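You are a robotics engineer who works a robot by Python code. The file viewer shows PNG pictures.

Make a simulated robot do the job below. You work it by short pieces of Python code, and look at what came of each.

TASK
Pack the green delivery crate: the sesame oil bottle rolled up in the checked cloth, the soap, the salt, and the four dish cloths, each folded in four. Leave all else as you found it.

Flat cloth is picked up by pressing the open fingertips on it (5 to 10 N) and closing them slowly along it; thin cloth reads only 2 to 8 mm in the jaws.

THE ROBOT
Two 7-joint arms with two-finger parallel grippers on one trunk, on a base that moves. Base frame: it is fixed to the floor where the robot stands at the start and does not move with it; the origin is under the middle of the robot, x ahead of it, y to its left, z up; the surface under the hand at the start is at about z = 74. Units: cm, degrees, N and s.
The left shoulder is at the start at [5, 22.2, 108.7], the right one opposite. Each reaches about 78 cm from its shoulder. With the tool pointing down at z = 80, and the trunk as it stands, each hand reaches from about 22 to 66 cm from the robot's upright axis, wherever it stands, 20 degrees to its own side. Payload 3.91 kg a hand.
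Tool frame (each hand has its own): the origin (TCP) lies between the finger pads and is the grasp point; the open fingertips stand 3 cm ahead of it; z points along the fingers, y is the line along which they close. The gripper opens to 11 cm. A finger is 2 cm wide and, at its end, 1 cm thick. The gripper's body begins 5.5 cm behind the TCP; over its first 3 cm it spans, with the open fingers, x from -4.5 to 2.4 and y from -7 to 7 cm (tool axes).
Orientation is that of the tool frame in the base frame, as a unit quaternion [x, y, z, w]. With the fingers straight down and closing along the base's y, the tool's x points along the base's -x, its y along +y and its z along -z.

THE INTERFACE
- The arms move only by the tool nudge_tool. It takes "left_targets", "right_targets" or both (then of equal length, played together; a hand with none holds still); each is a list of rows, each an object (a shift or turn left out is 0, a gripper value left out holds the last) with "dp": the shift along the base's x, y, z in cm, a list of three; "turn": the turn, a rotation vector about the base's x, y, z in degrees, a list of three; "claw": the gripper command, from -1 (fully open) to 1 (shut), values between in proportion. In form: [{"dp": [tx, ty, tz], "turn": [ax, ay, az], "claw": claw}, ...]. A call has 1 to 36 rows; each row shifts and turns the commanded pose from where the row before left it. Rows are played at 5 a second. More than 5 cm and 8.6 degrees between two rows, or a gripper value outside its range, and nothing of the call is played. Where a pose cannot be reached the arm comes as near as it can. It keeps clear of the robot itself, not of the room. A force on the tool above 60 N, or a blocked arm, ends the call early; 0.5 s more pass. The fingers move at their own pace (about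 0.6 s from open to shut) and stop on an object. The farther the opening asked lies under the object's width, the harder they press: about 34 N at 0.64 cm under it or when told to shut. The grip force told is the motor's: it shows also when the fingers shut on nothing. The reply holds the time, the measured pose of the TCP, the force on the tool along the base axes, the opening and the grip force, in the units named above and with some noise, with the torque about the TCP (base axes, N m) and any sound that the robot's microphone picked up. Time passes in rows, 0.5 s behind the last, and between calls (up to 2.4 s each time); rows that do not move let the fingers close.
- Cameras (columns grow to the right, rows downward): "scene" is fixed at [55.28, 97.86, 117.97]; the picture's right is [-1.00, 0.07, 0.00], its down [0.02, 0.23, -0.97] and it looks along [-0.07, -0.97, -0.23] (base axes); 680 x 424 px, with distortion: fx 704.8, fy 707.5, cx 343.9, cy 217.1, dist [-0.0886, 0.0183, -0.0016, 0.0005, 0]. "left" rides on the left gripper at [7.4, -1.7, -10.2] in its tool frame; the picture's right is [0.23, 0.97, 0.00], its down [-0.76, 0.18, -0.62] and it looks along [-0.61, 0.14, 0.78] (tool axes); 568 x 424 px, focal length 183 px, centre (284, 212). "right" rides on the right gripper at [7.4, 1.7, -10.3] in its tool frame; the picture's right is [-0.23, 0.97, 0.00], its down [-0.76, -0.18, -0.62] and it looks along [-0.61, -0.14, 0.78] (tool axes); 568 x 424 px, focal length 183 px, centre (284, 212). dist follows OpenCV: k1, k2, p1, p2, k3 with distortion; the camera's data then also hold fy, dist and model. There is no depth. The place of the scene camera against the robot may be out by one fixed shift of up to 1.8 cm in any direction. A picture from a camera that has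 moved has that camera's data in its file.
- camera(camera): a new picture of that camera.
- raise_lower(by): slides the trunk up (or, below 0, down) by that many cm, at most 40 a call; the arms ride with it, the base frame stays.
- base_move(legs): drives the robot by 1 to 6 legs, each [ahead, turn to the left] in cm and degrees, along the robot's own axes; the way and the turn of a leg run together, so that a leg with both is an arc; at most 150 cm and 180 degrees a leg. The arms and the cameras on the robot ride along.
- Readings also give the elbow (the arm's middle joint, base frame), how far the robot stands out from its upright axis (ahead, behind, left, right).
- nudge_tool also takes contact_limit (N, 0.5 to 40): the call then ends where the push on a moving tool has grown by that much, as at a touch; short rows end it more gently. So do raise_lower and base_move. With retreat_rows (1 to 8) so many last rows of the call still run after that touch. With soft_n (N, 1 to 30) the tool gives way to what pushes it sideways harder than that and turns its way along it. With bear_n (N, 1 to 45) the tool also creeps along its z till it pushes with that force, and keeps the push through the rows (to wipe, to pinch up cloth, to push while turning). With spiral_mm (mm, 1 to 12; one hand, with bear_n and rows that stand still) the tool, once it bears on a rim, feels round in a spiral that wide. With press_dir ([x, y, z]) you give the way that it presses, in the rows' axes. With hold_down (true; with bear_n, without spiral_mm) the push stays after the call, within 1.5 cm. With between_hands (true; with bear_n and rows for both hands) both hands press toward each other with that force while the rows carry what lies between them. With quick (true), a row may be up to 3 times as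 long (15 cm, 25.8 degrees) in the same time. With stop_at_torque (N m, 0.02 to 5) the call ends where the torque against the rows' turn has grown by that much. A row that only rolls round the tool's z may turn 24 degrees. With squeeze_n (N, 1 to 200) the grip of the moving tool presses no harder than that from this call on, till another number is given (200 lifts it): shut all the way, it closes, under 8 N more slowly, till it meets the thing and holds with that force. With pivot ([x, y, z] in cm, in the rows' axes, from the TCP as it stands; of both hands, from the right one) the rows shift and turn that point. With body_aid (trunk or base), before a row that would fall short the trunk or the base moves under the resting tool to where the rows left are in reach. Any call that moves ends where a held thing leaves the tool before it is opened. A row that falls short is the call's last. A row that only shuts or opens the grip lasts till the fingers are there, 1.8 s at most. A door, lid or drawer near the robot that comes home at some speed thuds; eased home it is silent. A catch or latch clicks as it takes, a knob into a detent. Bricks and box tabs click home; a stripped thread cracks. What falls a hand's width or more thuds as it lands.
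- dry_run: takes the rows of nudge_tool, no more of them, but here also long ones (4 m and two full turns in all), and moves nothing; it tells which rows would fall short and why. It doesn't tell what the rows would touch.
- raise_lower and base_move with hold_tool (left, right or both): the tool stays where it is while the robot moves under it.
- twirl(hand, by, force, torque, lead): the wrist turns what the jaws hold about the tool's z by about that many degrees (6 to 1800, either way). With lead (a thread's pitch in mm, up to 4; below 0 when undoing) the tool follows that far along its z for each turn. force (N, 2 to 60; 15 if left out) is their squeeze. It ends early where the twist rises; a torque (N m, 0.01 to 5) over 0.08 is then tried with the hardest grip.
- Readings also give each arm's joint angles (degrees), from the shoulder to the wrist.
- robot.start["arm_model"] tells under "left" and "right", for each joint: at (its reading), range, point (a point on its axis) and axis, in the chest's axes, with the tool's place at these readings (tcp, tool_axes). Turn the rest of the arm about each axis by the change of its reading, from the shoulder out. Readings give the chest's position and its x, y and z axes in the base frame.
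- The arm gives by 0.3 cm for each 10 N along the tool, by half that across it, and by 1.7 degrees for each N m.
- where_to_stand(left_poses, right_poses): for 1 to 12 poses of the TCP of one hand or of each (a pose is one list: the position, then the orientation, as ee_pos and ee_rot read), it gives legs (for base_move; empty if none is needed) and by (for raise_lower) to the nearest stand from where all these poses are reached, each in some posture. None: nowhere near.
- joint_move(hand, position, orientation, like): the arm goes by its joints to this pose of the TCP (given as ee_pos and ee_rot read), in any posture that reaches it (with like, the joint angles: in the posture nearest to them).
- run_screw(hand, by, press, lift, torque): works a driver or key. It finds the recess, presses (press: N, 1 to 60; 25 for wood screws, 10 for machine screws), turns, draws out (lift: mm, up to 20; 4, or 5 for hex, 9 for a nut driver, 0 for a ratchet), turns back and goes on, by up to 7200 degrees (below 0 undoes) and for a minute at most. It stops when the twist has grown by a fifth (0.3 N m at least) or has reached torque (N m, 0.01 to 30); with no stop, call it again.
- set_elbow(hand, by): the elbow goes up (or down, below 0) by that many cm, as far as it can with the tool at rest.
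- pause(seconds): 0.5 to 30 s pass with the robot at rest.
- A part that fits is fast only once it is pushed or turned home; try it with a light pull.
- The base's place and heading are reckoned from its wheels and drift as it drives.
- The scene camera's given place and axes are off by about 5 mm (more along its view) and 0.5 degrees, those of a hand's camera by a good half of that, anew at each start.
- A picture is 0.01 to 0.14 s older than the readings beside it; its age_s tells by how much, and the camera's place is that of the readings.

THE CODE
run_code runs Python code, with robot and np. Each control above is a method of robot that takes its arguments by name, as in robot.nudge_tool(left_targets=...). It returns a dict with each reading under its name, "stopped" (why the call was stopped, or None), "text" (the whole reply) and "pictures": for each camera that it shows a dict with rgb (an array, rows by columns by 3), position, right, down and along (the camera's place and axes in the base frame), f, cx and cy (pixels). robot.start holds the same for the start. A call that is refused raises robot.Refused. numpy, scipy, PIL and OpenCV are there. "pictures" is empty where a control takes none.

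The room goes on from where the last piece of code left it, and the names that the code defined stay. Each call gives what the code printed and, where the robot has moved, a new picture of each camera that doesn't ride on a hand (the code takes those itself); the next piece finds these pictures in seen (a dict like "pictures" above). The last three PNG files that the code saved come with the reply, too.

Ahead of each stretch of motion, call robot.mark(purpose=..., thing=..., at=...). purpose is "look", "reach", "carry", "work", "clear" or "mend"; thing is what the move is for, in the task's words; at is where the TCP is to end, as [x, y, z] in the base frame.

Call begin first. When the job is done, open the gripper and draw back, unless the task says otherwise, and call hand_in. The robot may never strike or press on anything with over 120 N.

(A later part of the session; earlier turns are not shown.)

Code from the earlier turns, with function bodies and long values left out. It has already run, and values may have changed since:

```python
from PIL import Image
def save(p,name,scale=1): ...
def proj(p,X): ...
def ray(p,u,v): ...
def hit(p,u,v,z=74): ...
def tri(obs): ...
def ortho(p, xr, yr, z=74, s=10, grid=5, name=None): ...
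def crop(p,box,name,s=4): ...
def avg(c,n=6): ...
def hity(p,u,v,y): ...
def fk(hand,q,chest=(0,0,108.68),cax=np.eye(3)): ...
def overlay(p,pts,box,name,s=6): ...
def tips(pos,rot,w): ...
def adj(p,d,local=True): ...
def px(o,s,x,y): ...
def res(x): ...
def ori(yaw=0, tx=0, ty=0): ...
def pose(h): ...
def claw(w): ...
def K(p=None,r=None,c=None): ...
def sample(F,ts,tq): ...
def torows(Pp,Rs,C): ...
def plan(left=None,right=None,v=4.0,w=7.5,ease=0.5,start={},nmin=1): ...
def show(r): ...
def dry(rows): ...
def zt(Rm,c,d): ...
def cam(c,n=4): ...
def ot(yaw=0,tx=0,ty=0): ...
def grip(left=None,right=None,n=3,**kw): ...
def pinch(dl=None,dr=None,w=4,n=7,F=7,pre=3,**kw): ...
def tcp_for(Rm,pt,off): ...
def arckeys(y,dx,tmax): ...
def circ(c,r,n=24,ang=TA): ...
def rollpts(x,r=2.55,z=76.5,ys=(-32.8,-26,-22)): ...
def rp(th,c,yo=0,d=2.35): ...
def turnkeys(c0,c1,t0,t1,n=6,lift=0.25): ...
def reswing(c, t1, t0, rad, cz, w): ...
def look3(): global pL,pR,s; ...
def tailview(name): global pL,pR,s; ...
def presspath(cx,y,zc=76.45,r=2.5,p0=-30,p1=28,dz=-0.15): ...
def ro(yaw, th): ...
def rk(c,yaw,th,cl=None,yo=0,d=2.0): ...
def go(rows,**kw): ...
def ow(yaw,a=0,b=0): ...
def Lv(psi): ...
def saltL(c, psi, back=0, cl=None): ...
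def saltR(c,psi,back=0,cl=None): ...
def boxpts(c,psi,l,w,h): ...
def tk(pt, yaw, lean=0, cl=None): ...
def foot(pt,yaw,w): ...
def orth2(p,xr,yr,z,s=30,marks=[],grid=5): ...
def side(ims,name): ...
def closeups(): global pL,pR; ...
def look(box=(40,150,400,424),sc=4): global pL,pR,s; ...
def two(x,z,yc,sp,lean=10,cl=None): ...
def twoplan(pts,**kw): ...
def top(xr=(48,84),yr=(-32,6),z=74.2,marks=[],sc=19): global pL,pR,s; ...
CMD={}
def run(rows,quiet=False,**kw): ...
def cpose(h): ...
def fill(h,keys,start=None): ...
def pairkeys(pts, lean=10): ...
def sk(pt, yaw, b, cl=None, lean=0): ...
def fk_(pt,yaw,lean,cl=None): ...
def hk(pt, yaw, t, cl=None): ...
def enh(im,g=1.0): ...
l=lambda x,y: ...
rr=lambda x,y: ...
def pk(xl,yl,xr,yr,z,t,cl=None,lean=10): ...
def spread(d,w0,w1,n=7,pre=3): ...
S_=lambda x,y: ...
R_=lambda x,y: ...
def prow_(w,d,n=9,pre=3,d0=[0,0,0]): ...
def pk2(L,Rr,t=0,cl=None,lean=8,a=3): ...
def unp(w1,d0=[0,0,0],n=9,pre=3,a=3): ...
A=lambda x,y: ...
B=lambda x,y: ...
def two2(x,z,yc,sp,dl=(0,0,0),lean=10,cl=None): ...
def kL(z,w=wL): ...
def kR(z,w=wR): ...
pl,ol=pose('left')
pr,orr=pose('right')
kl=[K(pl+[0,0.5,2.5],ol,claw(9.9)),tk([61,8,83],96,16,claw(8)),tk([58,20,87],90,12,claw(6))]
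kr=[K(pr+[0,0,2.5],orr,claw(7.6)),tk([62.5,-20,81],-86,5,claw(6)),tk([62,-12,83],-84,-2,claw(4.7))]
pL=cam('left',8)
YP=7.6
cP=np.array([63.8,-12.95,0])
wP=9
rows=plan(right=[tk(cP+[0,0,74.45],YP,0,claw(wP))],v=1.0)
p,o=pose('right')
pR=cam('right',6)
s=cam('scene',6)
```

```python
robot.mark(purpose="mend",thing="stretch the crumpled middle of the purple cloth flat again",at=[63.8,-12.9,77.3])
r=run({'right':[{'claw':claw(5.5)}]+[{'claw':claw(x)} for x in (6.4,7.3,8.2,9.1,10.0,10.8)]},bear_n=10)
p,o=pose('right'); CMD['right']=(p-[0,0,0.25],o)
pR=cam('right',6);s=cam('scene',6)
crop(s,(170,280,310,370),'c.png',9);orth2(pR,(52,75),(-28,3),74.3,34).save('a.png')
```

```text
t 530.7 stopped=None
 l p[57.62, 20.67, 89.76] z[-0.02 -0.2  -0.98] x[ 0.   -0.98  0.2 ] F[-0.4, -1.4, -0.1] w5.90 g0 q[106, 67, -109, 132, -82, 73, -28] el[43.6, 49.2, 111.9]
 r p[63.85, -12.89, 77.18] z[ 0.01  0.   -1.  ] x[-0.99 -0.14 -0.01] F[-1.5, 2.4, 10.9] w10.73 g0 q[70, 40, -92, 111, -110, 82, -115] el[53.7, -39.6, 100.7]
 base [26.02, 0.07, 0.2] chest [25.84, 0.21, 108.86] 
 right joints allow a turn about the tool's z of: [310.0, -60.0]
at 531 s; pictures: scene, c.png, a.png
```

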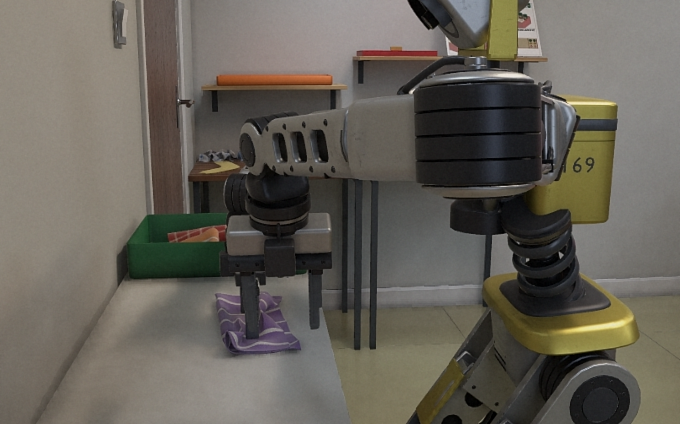

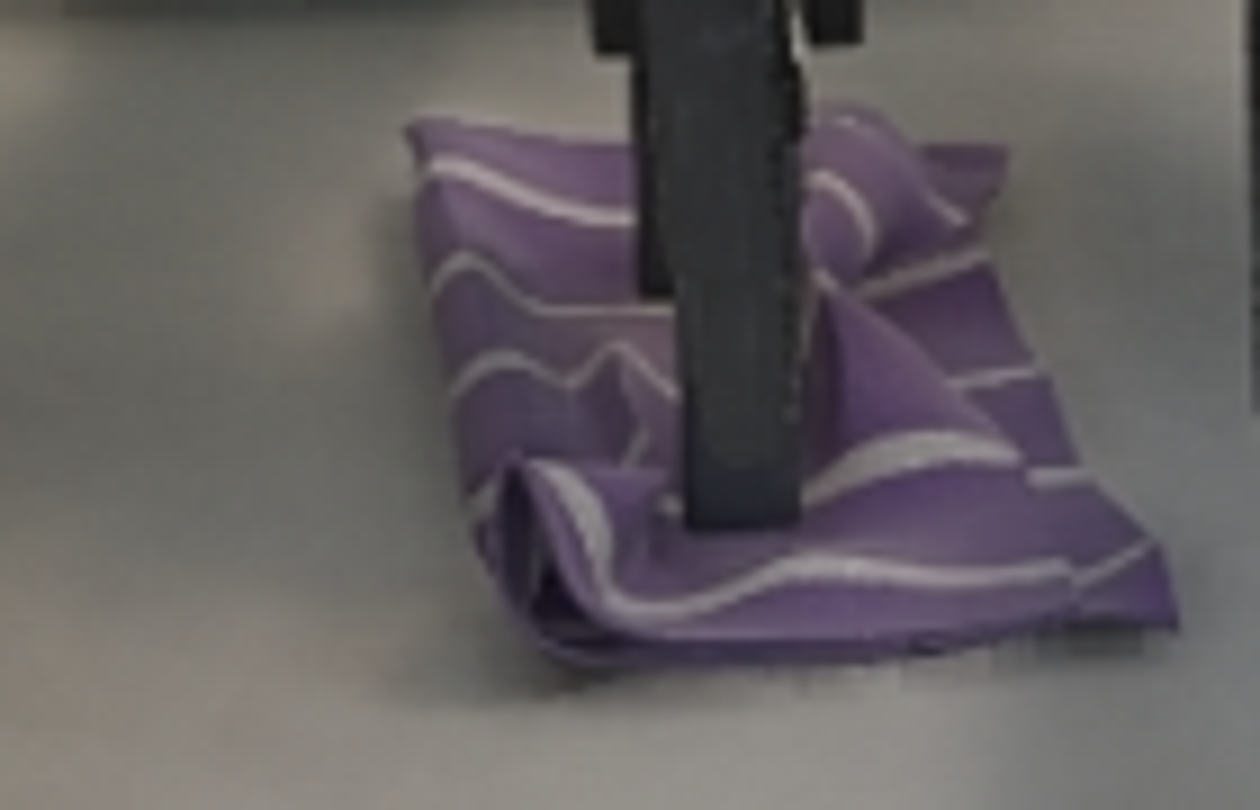

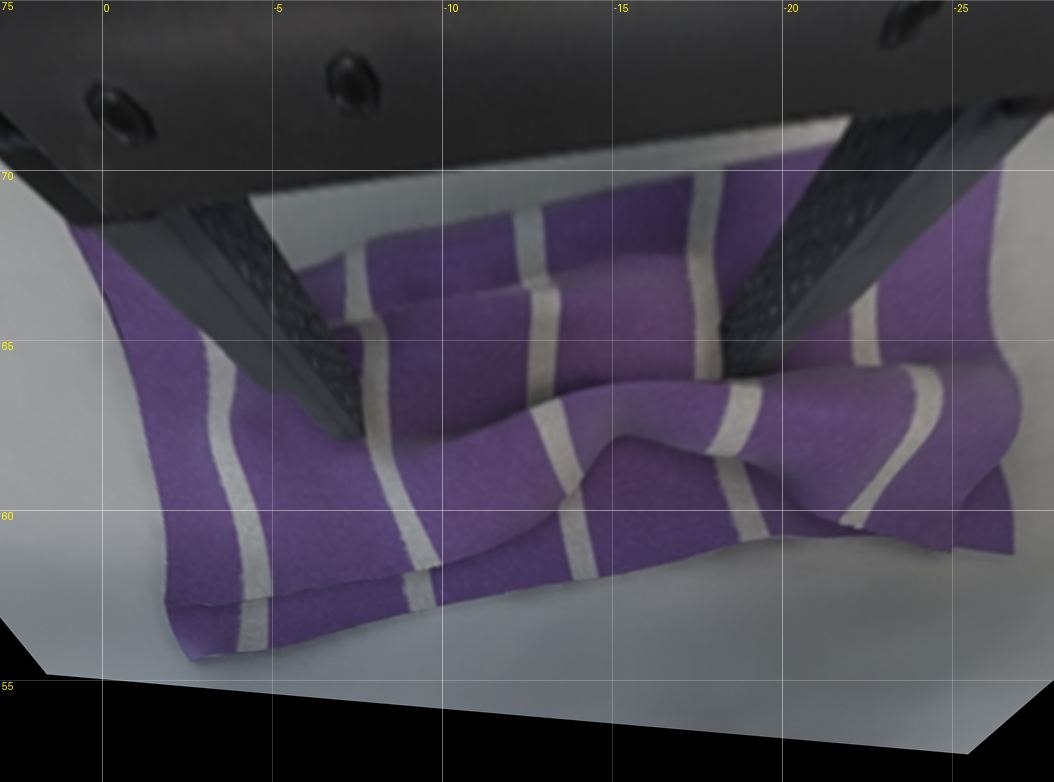

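```python
robot.mark(purpose="reach",thing="left end of the half-folded purple cloth",at=[61.5,-4,82])
rows=plan(right=[tk(cP+[0,0,78.5],YP-6,0,claw(10.5)),tk([62.8,-9,81],-38,0,claw(7.5)),tk([61.8,-4.5,79.5],-78,-3,claw(4.8))],v=[1.6,2,2],w=7.8)
r=go(rows)
pR=cam('right',8);s=cam('scene',8)
crop(s,(170,280,310,370),'c.png',9);orth2(pR,(52,75),(-28,3),74.3,34).save('a.png')
crop(pR,(134,20,434,240),'b.png',4)
```

```text
16 rows: every row is in reach
t 534.5 stopped=None
 l p[57.66, 20.64, 89.75] z[-0.02 -0.2  -0.98] x[ 0.   -0.98  0.2 ] F[-0.3, -1.6, -0.2] w5.90 g0 q[106, 67, -109, 132, -82, 73, -28] el[43.6, 49.2, 111.9]
 r p[61.7, -4.4, 82.34] z[ 0.01 -0.04 -1.  ] x[-0.21  0.98 -0.04] F[-1.9, -0.6, -0.5] w4.72 g0 q[71, 24, -84, 111, -108, 97, -16] el[57.6, -32.1, 99.7]
 base [26.02, 0.07, 0.2] chest [25.9, 0.18, 108.86] 
 right joints allow a turn about the tool's z of: [190.0, -160.0]
at 535 s; pictures: scene, c.png, a.png, b.png
```

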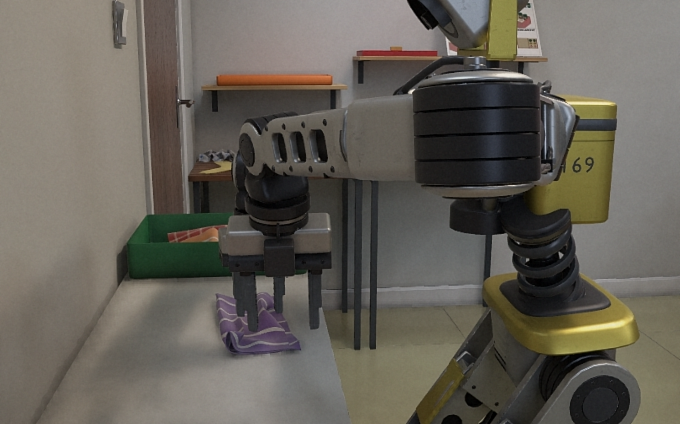

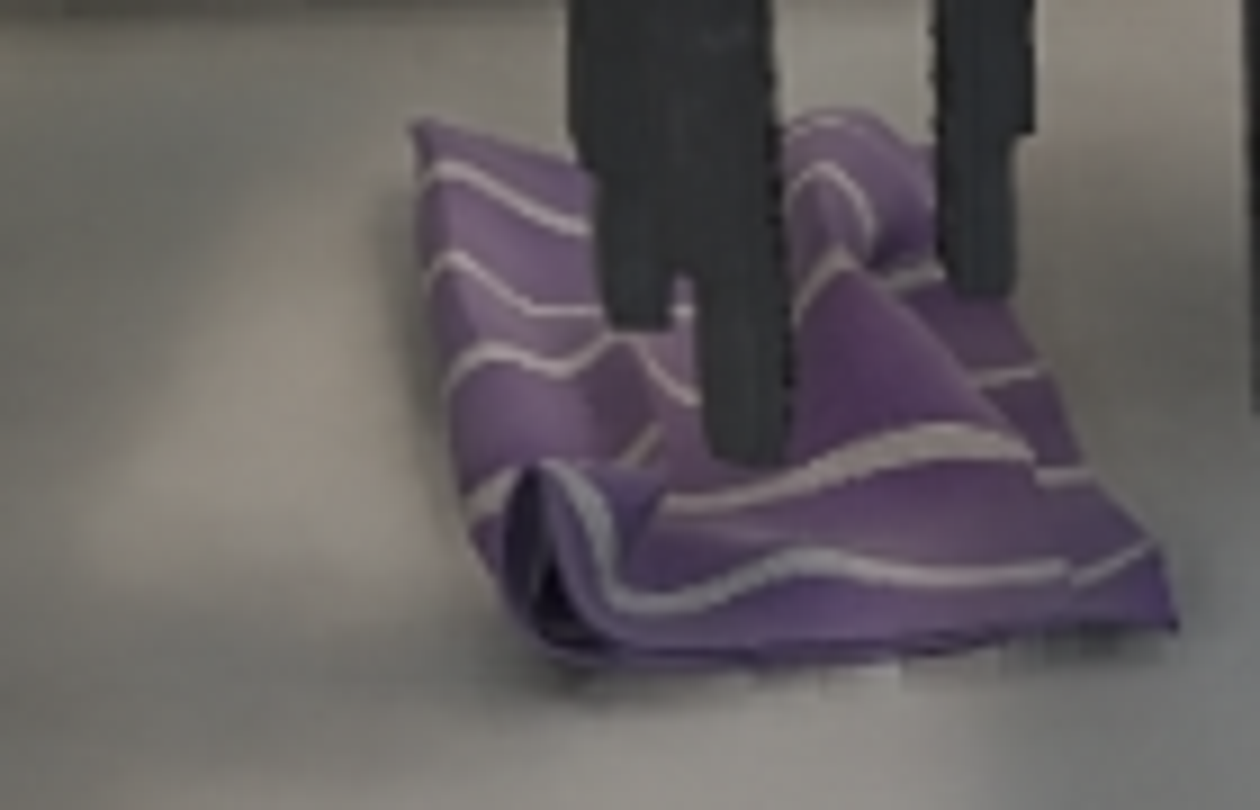

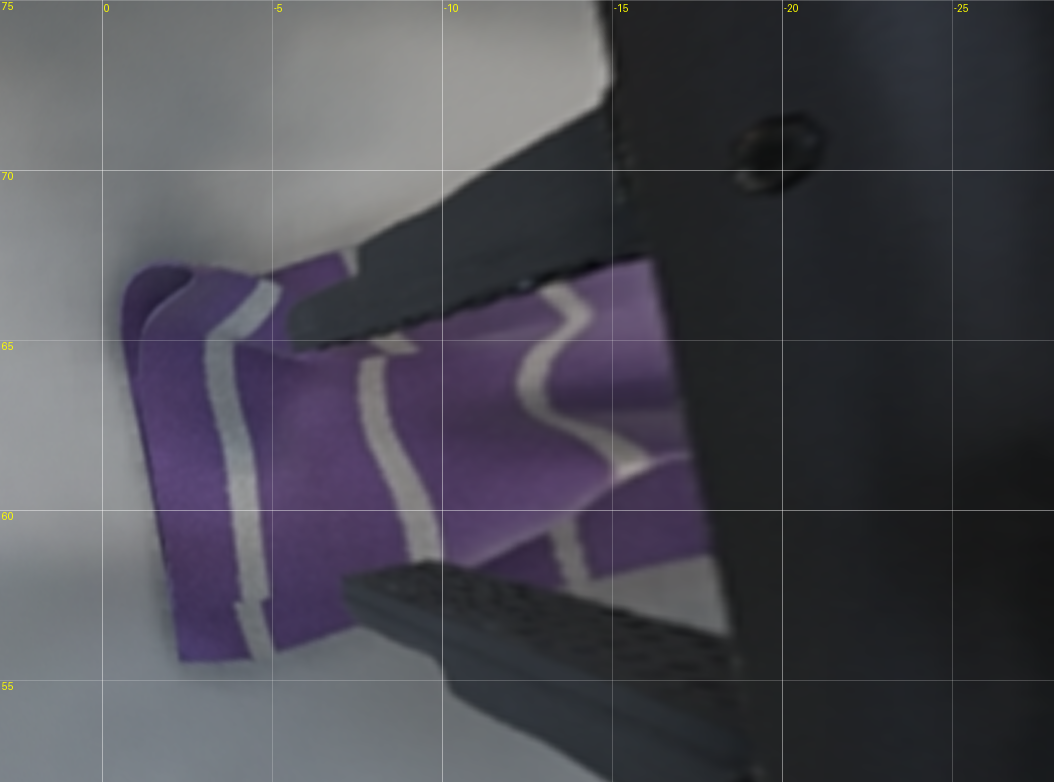

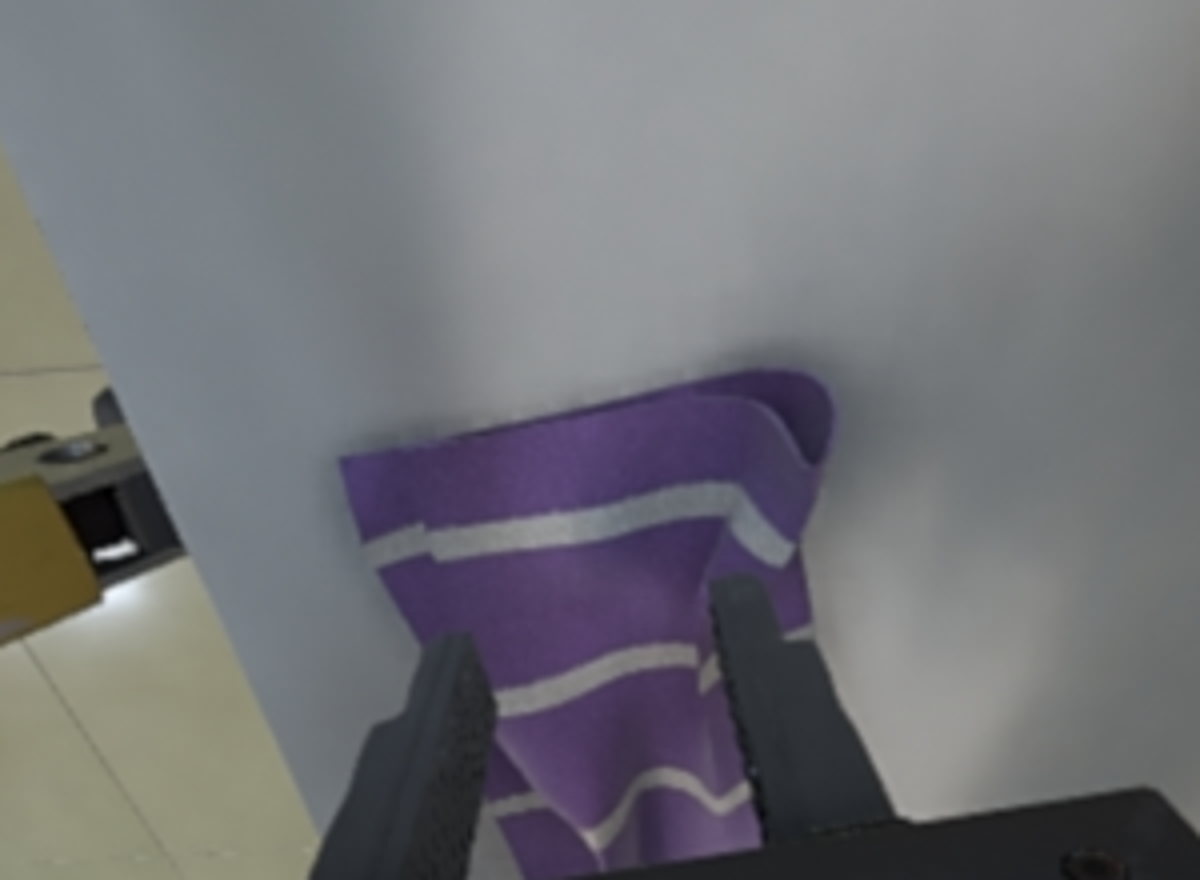

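```python
XL,e=tri([(pR,*px((134,20),4,810,468)),(s,*px((170,280),9,535,462))]);print(XL,e)
print(hity(s,*px((170,280),9,420,122),-25.3))
robot.mark(purpose="mend",thing="take both ends of the purple cloth's crease to pull the kink out",at=[70,-24.6,82])
kl=[tk([60,14,86],90,12,claw(5)),tk([64.5,4,83],88,12,claw(4.2)),tk([66.7,-2.2,80],86,10,claw(4))]
kr=[tk([64.5,-12,81],-80,3,claw(4.6)),tk([68,-20,81],-81,8,claw(4.4)),tk([69.8,-24.5,79.5],-82,10,claw(4.4))]
rows=plan(left=kl,right=kr,v=2.6)
r=go(rows)
pR=cam('right',8);pL=cam('left',8);s=cam('scene',8)
crop(s,(170,280,310,370),'c.png',9);side([orth2(pL,(54,76),(-18,3),76,32),orth2(pR,(54,76),(-30,-9),75,32)],'a.png')
side([crop(pL,(184,40,424,240),'x.png',4),crop(pR,(144,40,384,240),'x.png',4)],'b.png')
crop(s,(170,280,310,370),'c.png',9);Image.open('a.png').save('a.png')
```

```text
[65.92573958 -1.57131192 77.65387184] [array([0.4, 0. ]), array([0.2, 0. ])]
[ 70.36449694 -25.3         75.43513486]
12 rows: every row is in reach
t 537.5 stopped=None
 l p[66.73, -1.68, 83.07] z[-0.01 -0.17 -0.98] x[-0.07 -0.98  0.17] F[0.1, -1.2, -0.3] w3.96 g0 q[92, 15, -106, 96, -86, 65, -16] el[60.0, 28.5, 109.5]
 r p[69.86, -25.11, 82.63] z[-0.02  0.17 -0.99] x[-0.14  0.98  0.17] F[-0.3, -0.5, -0.1] w4.39 g0 q[66, 58, -73, 101, -95, 84, -57] el[47.5, -46.0, 102.3]
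 base [26.02, 0.07, 0.2] chest [25.89, 0.18, 108.83] 
 left joints allow a turn about the tool's z of: [150.0, -190.0] | right joints allow a turn about the tool's z of: [230.0, -110.0]
at 538 s; pictures: scene, b.png, c.png, a.png
```

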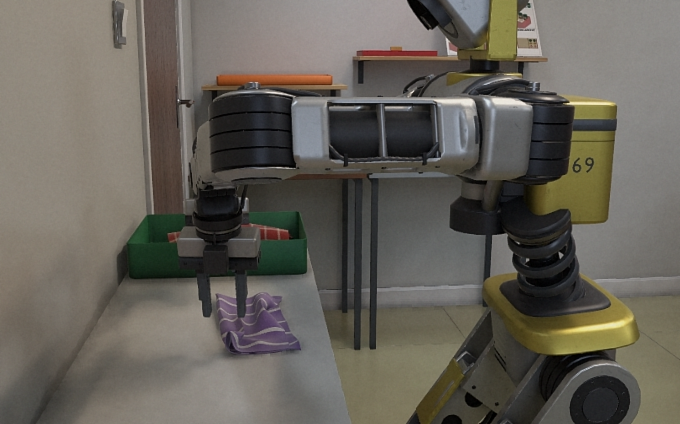

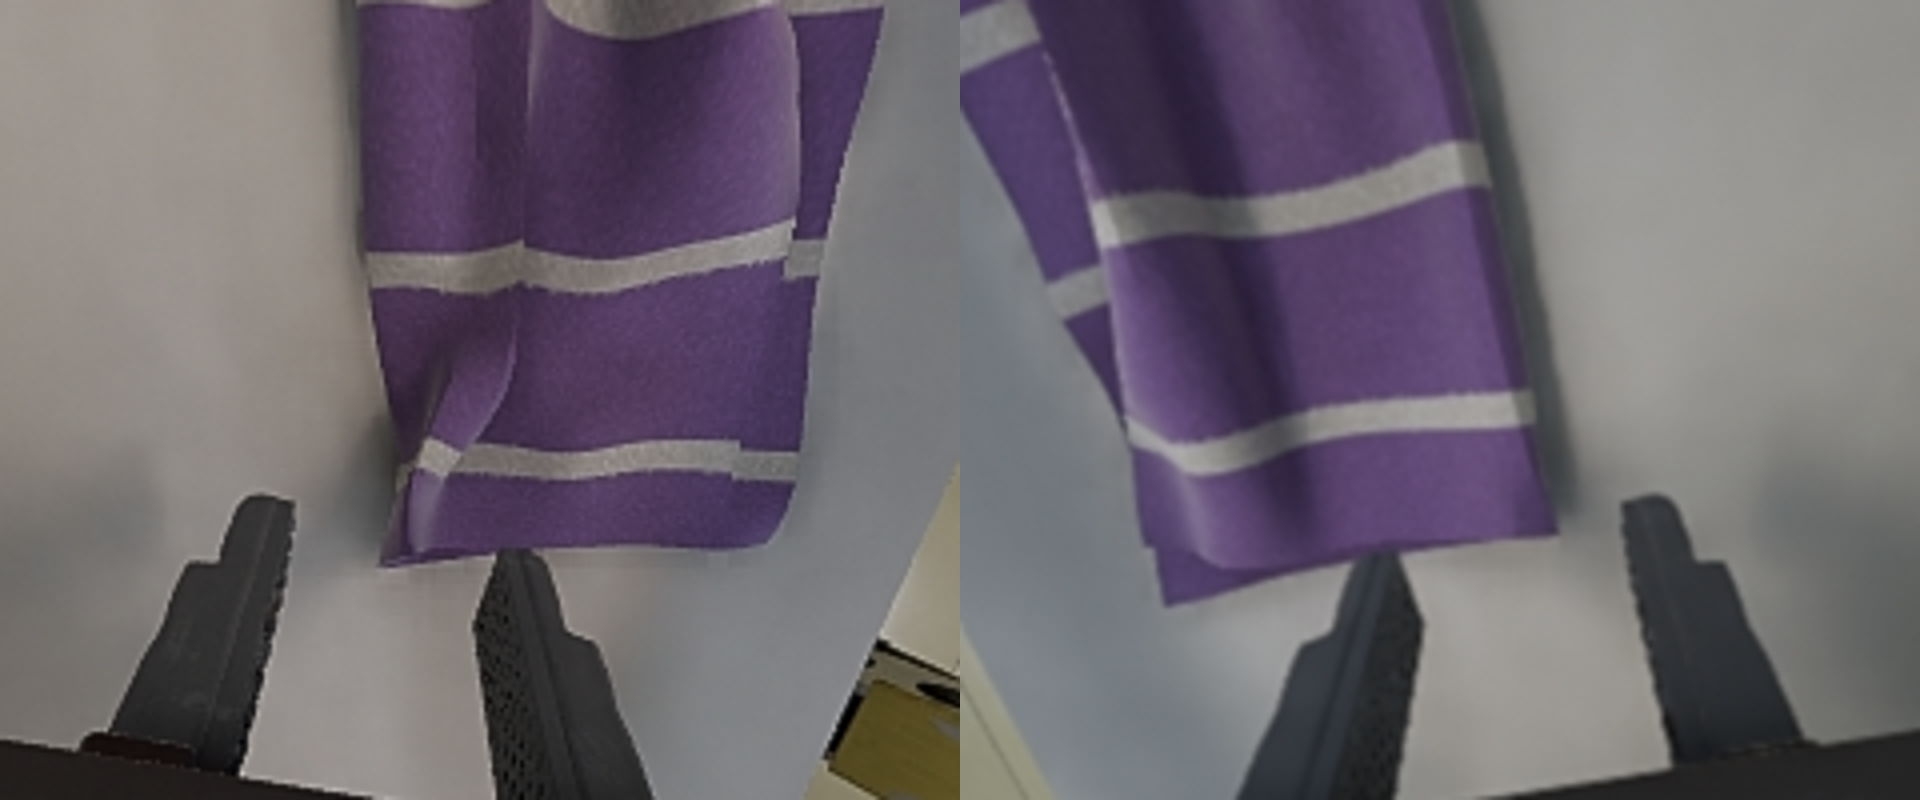

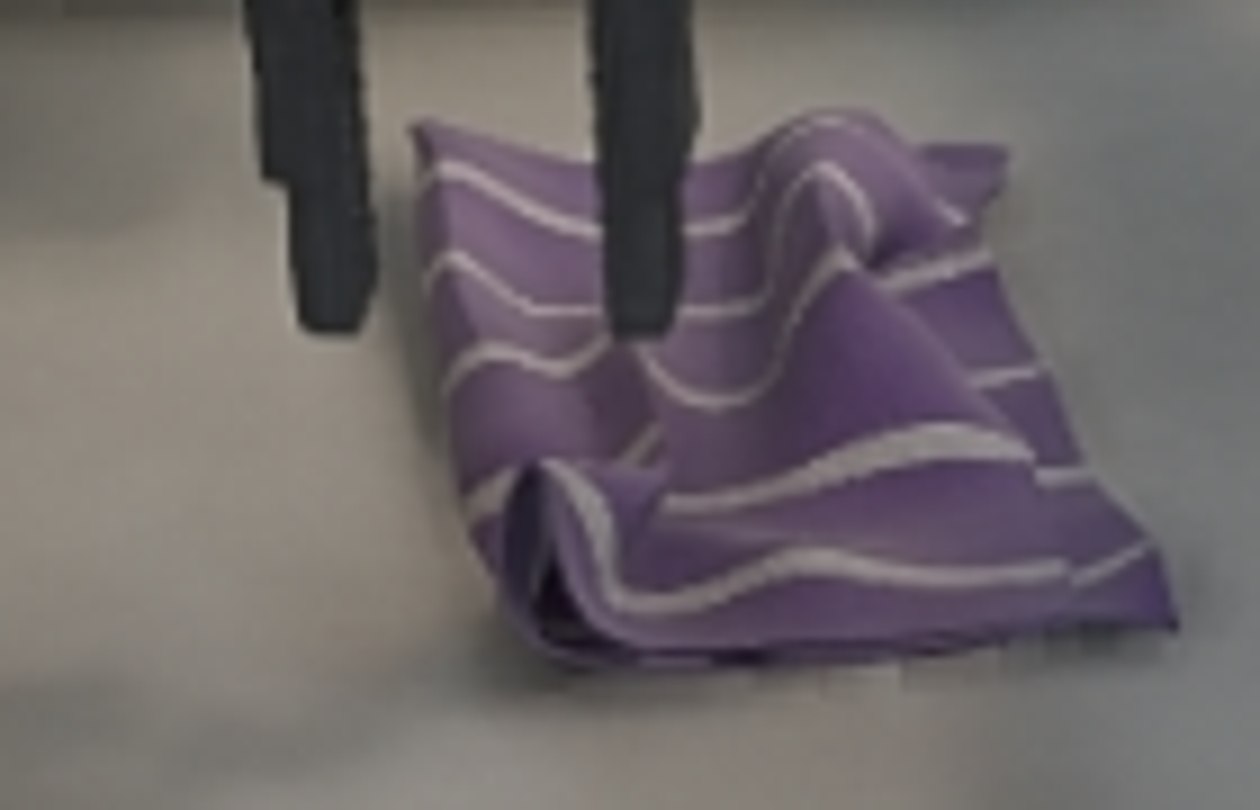

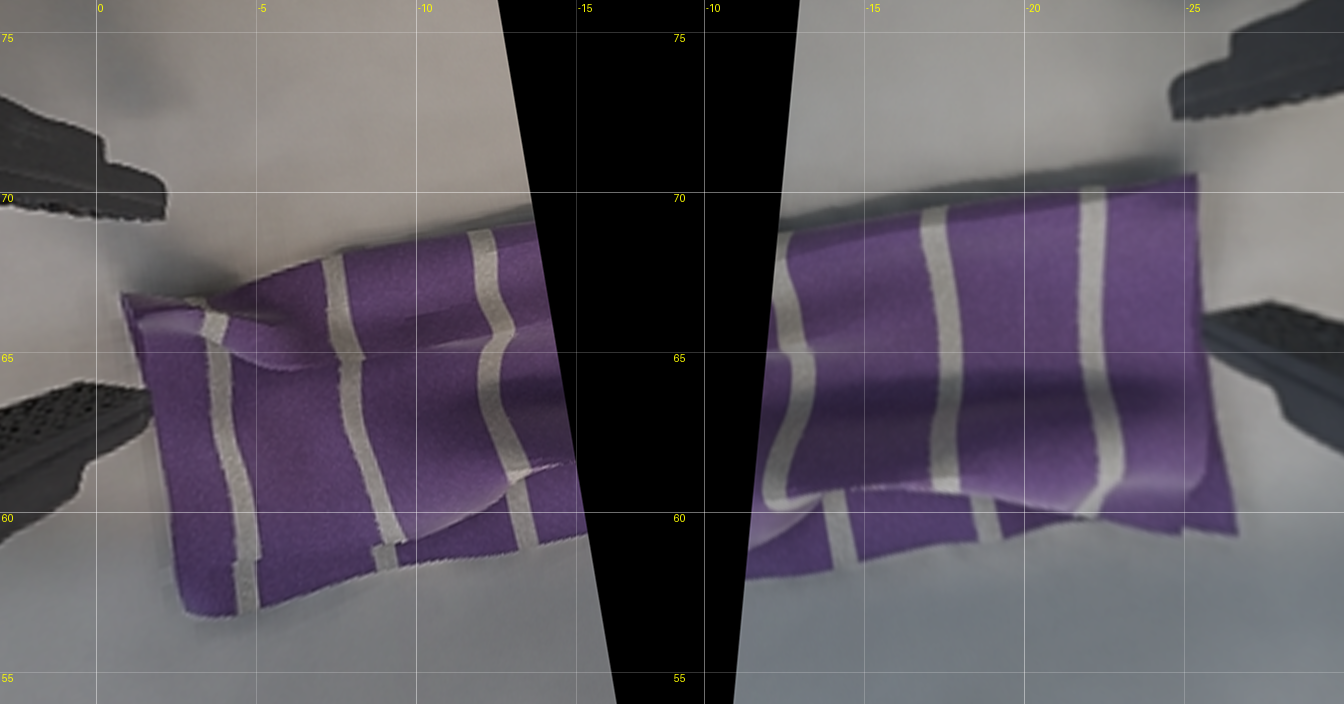

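```python
kl=[sk([66.5,-2.5,78.2],88,14,claw(4),8),sk([65.6,-2.55,75.9],88,20,claw(3.8),8),sk([65.7,-2.55,75.8],88,20,1,8)]
cR=np.array([69.0,-24.55,0])
kr=[tk(cR+[0.2,0,77],-82,9,claw(4.6)),tk(cR+[0,0,75.2],-82,8,claw(4.6)),tk(cR+[0,0,74.6],-82,8,claw(4.6))]
rows=plan(left=kl,right=kr,v=[1.2,1.0,0.16],w=5)
r=go(rows)
r=run({'right':[{'dp':[0,0,-0.2],'claw':claw(4.6)}]+[{'claw':claw(4.6)}]*2+[{'dp':(0.25*Lv(8)).tolist(),'claw':claw(x)} for x in (4.05,3.5,2.95,2.4,1.85,1.3)]+[{'dp':(0.4*Lv(8)).tolist(),'claw':1},{'claw':1}]},bear_n=7)
p,o=pose('right'); CMD['right']=(p-[0,0,0.2],o)
pR=cam('right');pL=cam('left');s=cam('scene')
side([crop(pL,(184,40,424,240),'x.png',4),crop(pR,(144,40,384,240),'x.png',4)],'b.png');crop(s,(170,280,310,370),'c.png',9)
```

```text
10 rows: every row is in reach
t 540.0 stopped=None
 l p[66.76, -2.17, 78.65] z[-0.34 -0.12 -0.93] x[-0.03 -0.99  0.14] F[-0.7, -0.5, -1.2] w0.25 g34 q[83, 7, -104, 72, -71, 77, -33] el[60.2, 24.5, 104.5]
 r p[69.09, -24.92, 77.68] z[-0.02  0.15 -0.99] x[-0.14  0.98  0.15] F[-0.1, -1.2, 0.5] w4.39 g0 q[62, 56, -76, 100, -100, 78, -56] el[47.3, -45.6, 100.6]
 base [26.02, 0.07, 0.2] chest [25.9, 0.18, 108.83] 
 left joints allow a turn about the tool's z of: [140.0, -230.0] | right joints allow a turn about the tool's z of: [230.0, -110.0]
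t 542.7 stopped=None
 l p[66.72, -2.16, 78.67] z[-0.34 -0.12 -0.93] x[-0.03 -0.99  0.14] F[-0.9, -0.9, -1.0] w0.25 g34 q[82, 7, -104, 72, -71, 77, -33] el[60.2, 24.5, 104.5]
 r p[71.03, -24.41, 77.26] z[-0.02  0.15 -0.99] x[-0.14  0.98  0.15] F[-1.9, 0.6, 8.4] w0.22 g34 q[62, 53, -76, 94, -100, 78, -58] el[48.6, -44.4, 100.1]
 base [26.02, 0.07, 0.2] chest [25.85, 0.2, 108.83] 
 right joints allow a turn about the tool's z of: [230.0, -110.0]
at 543 s; pictures: scene, x.png, b.png, c.png
```

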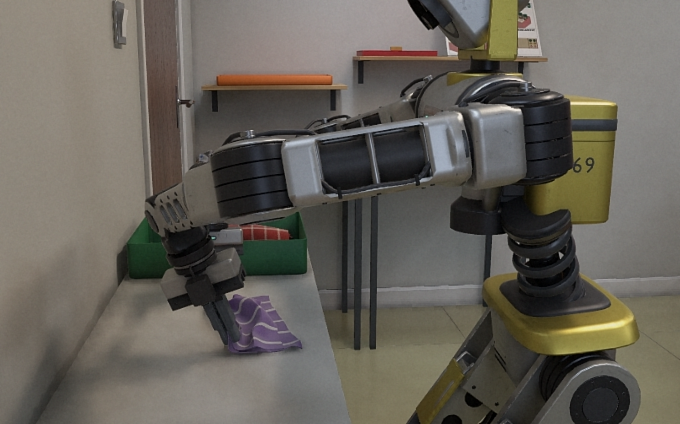

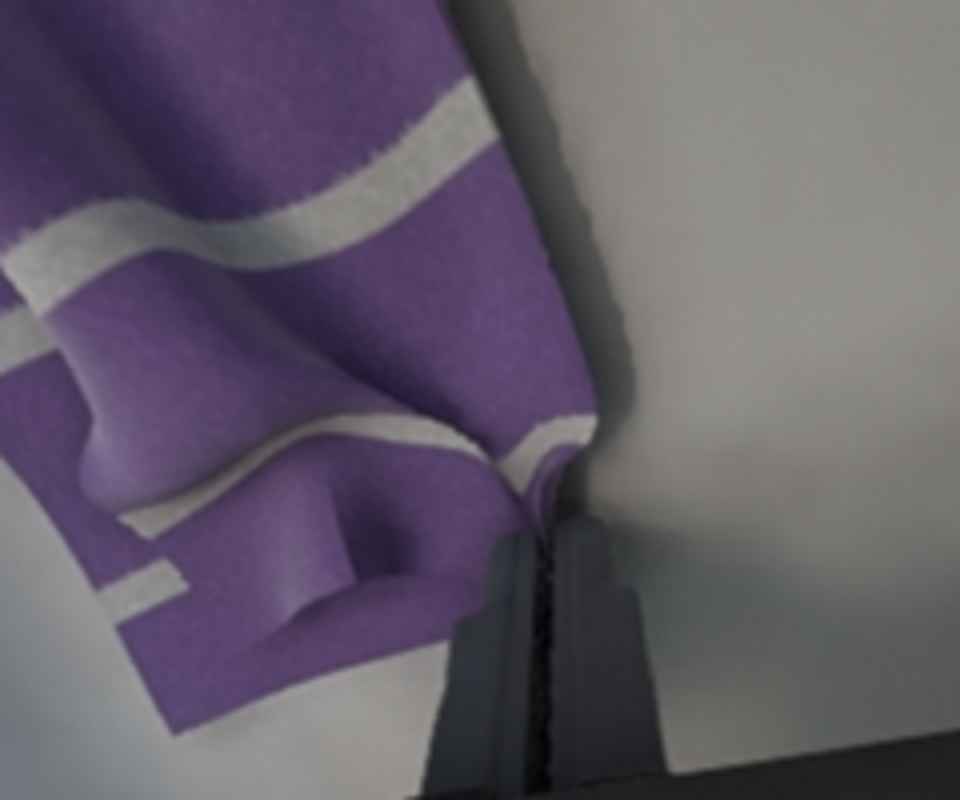

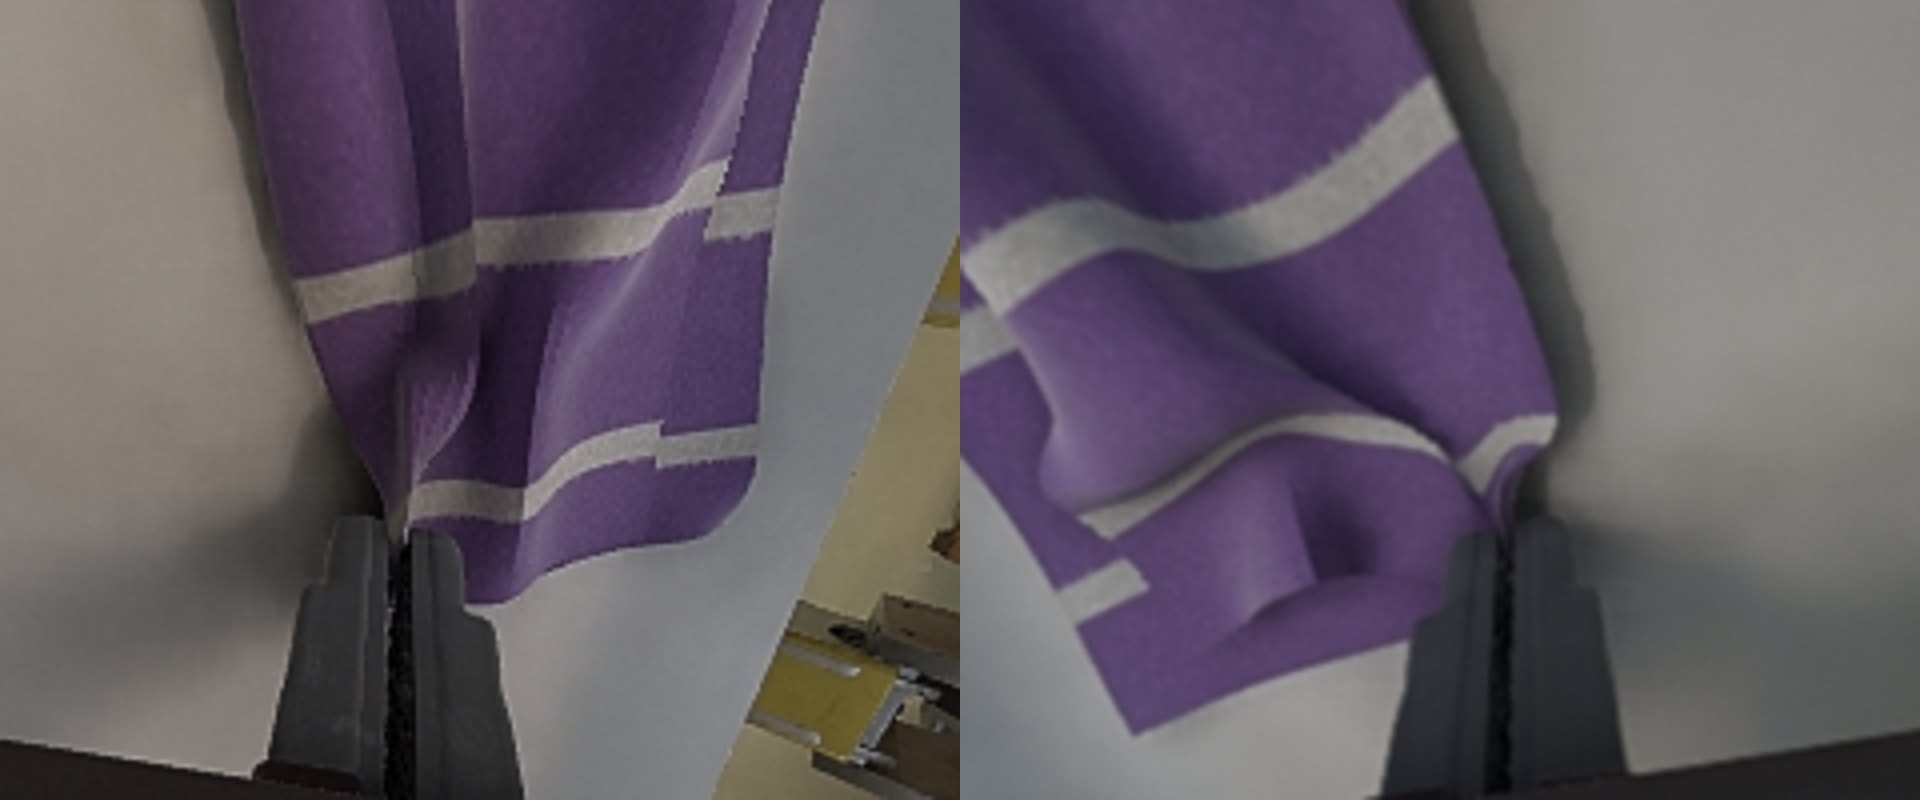

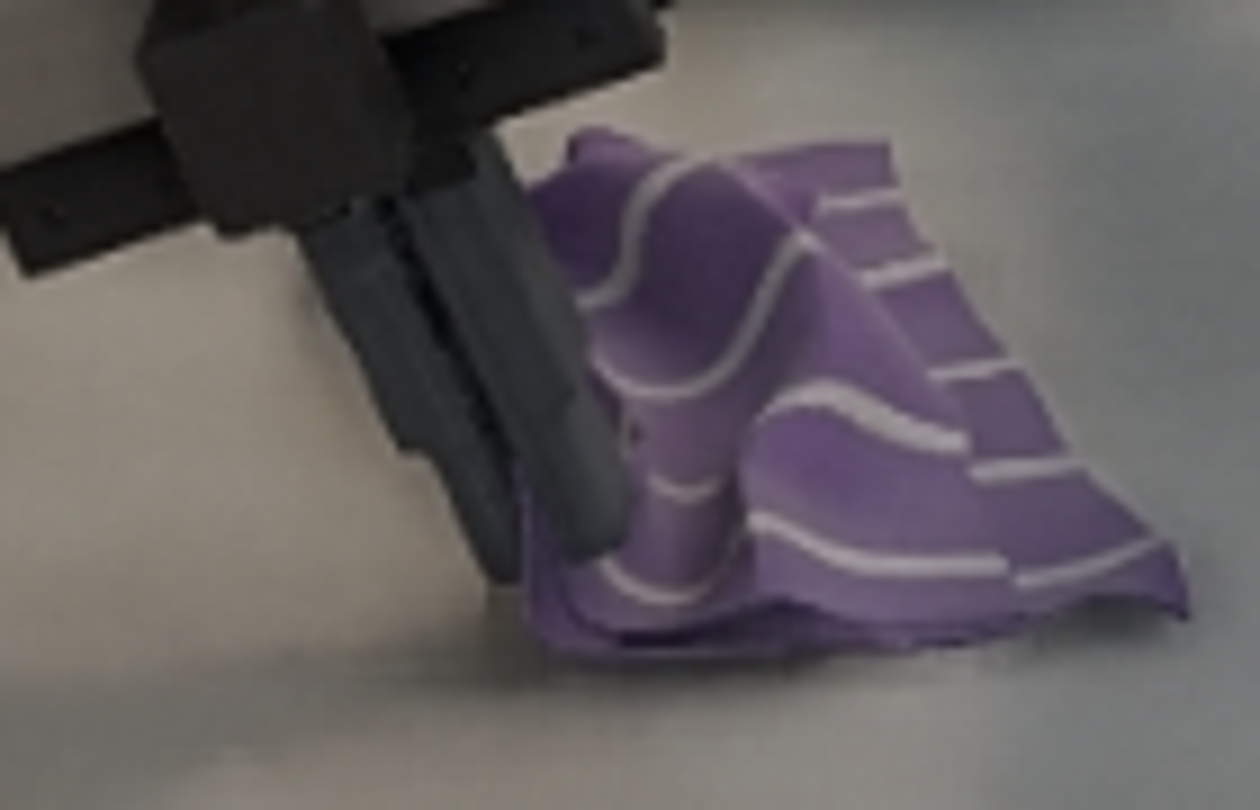

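```python
robot.mark(purpose="mend",thing="let the half-folded purple cloth hang flat from its crease",at=[63,-13,91])
KK=[((65.3,-2.3,79.5),(69.5,-24.3,78.5),8,7),((63,-1.9,85),(65,-24.6,85),2,4),((61.5,-1.8,88.3),(62.5,-24.7,88.3),0,2.3)]
ks=[pk2(a,b,t,1,8,aa) for a,b,t,aa in KK]
rows=plan(left=[k[0] for k in ks],right=[k[1] for k in ks],v=[1.4,2,1.6],w=5)
r=go(rows)
pR=cam('right');pL=cam('left');s=cam('scene')
side([crop(pL,(184,0,424,240),'x.png',3),crop(pR,(144,0,384,240),'x.png',3)],'b.png');crop(s,(200,220,320,370),'c.png',7)
```

```text
11 rows: every row is in reach
t 545.6 stopped=None
 l p[61.48, -1.41, 91.22] z[ 0.01 -0.14 -0.99] x[ 0.04 -0.99  0.14] F[-0.4, -1.3, -0.1] w0.25 g34 q[104, 17, -102, 109, -80, 70, 2] el[59.0, 29.5, 115.4]
 r p[62.41, -25.25, 91.13] z[-0.    0.13 -0.99] x[-0.04  0.99  0.13] F[-1.3, 1.0, 0.3] w0.22 g34 q[72, 68, -67, 122, -87, 93, -40] el[43.4, -49.0, 105.6]
 base [26.02, 0.07, 0.2] chest [25.9, 0.18, 108.74] 
 left joints allow a turn about the tool's z of: [170.0, -220.0] | right joints allow a turn about the tool's z of: [210.0, -130.0]
at 546 s; pictures: scene, x.png, b.png, c.png
```

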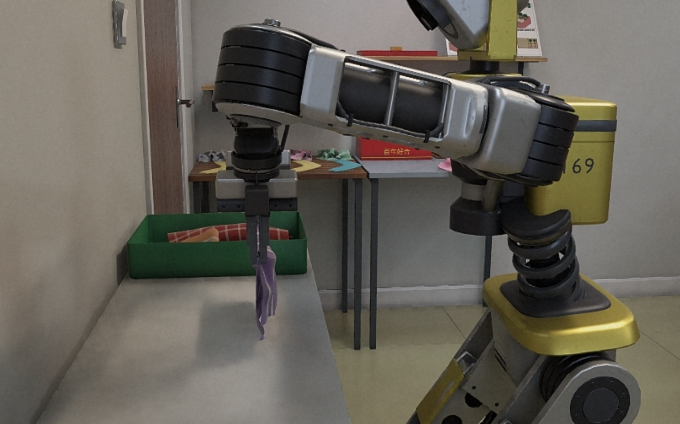

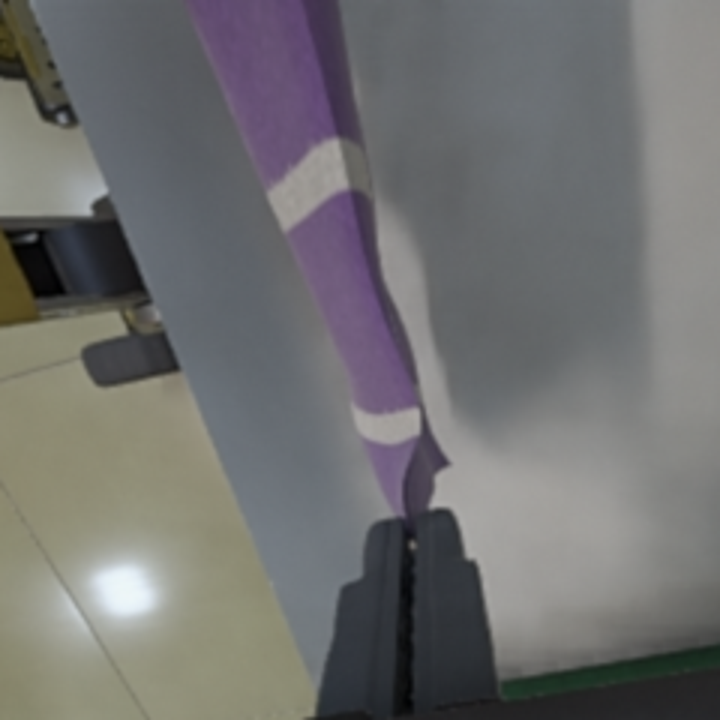

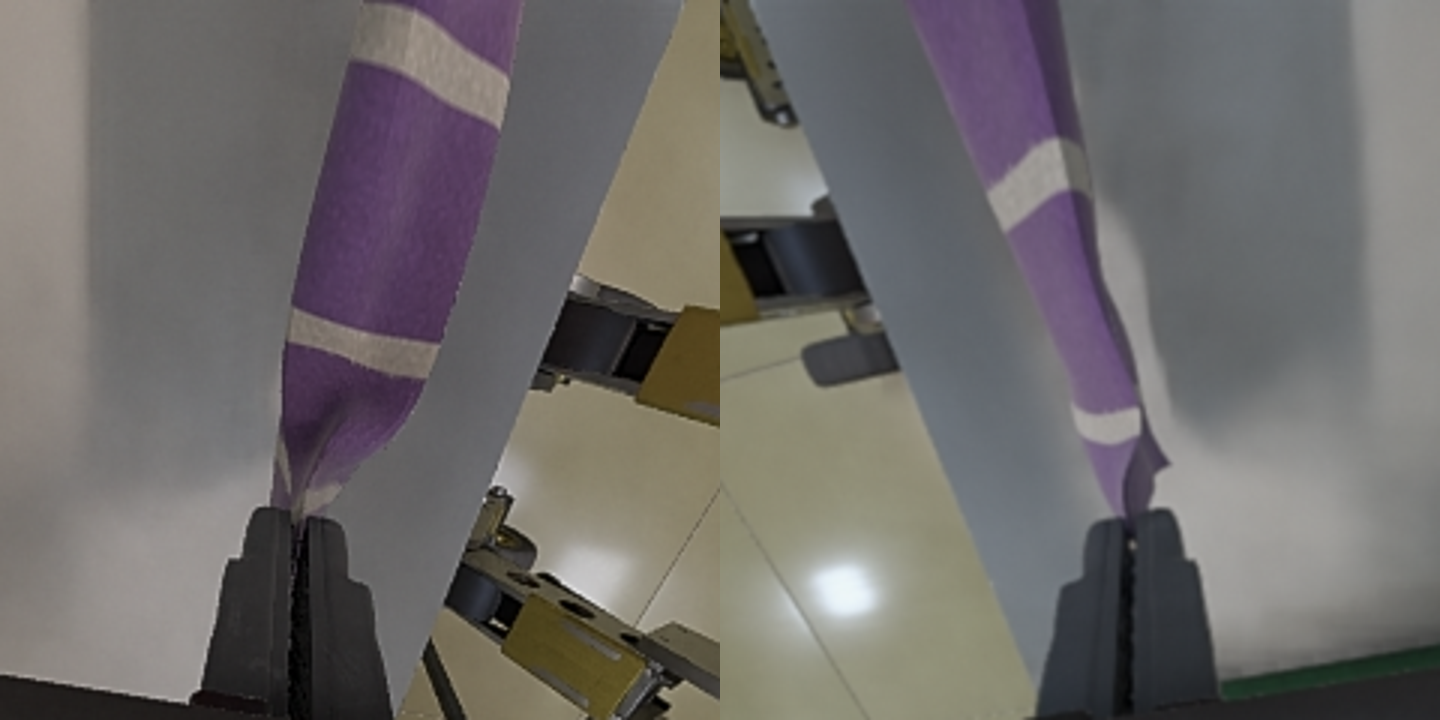

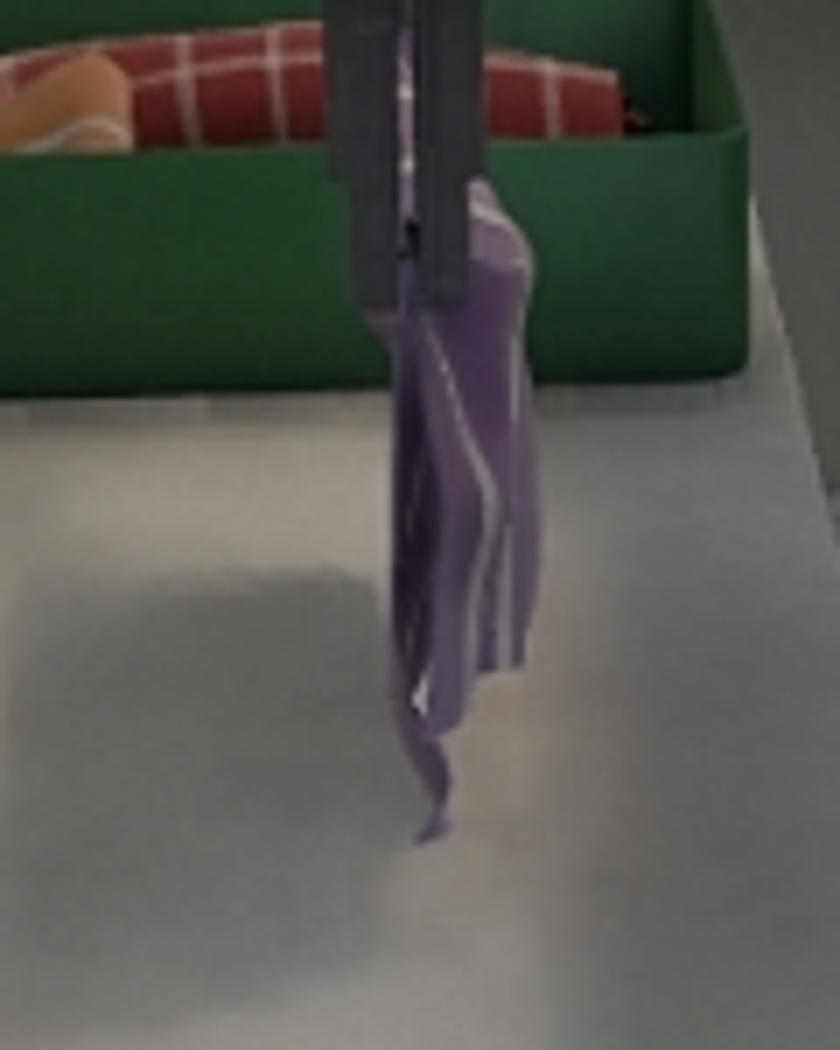

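```python
robot.mark(purpose="mend",thing="lay the half-folded purple cloth down flat",at=[61.8,-13,78.4])
P=[(68,88.6,-4),(74.3,87.6,-12),(74,85.2,-20),(71,81.8,-28),(67,78.5,-36),(63.5,76.2,-42)]
ks=[pk2((x-0.46,-1.75,z),(x+0.46,-24.75,z),t,1,8,2.3) for x,z,t in P]
rows=plan(left=[k[0] for k in ks],right=[k[1] for k in ks],v=[2.4,2.0,1.4,2,2,1.6],w=6)
r=go(rows)
pR=cam('right');pL=cam('left');s=cam('scene')
side([orth2(pL,(56,80),(-18,3),74.5,32),orth2(pR,(56,80),(-30,-9),74.5,32)],'a.png');crop(s,(150,270,310,370),'c.png',8)
```

```text
17 rows: every row is in reach
t 550.9 stopped=None
 l p[60.96, -1.52, 78.48] z[ 0.67 -0.08 -0.74] x[ 0.04 -0.99  0.14] F[2.0, -0.9, -0.1] w0.25 g34 q[90, 0, -126, 120, -146, 84, 52] el[60.6, 21.2, 107.9]
 r p[61.98, -25.2, 78.43] z[ 0.66  0.13 -0.74] x[-0.04  0.99  0.14] F[-0.3, -0.1, 0.2] w0.22 g34 q[-12, 66, -22, 137, -163, 55, -27] el[30.2, -49.0, 96.2]
 base [26.02, 0.07, 0.2] chest [25.91, 0.18, 108.9] 
 left joints allow a turn about the tool's z of: [90.0, -140.0] | right joints allow a turn about the tool's z of: [170.0, -150.0]
at 551 s; pictures: scene, a.png, c.png
```

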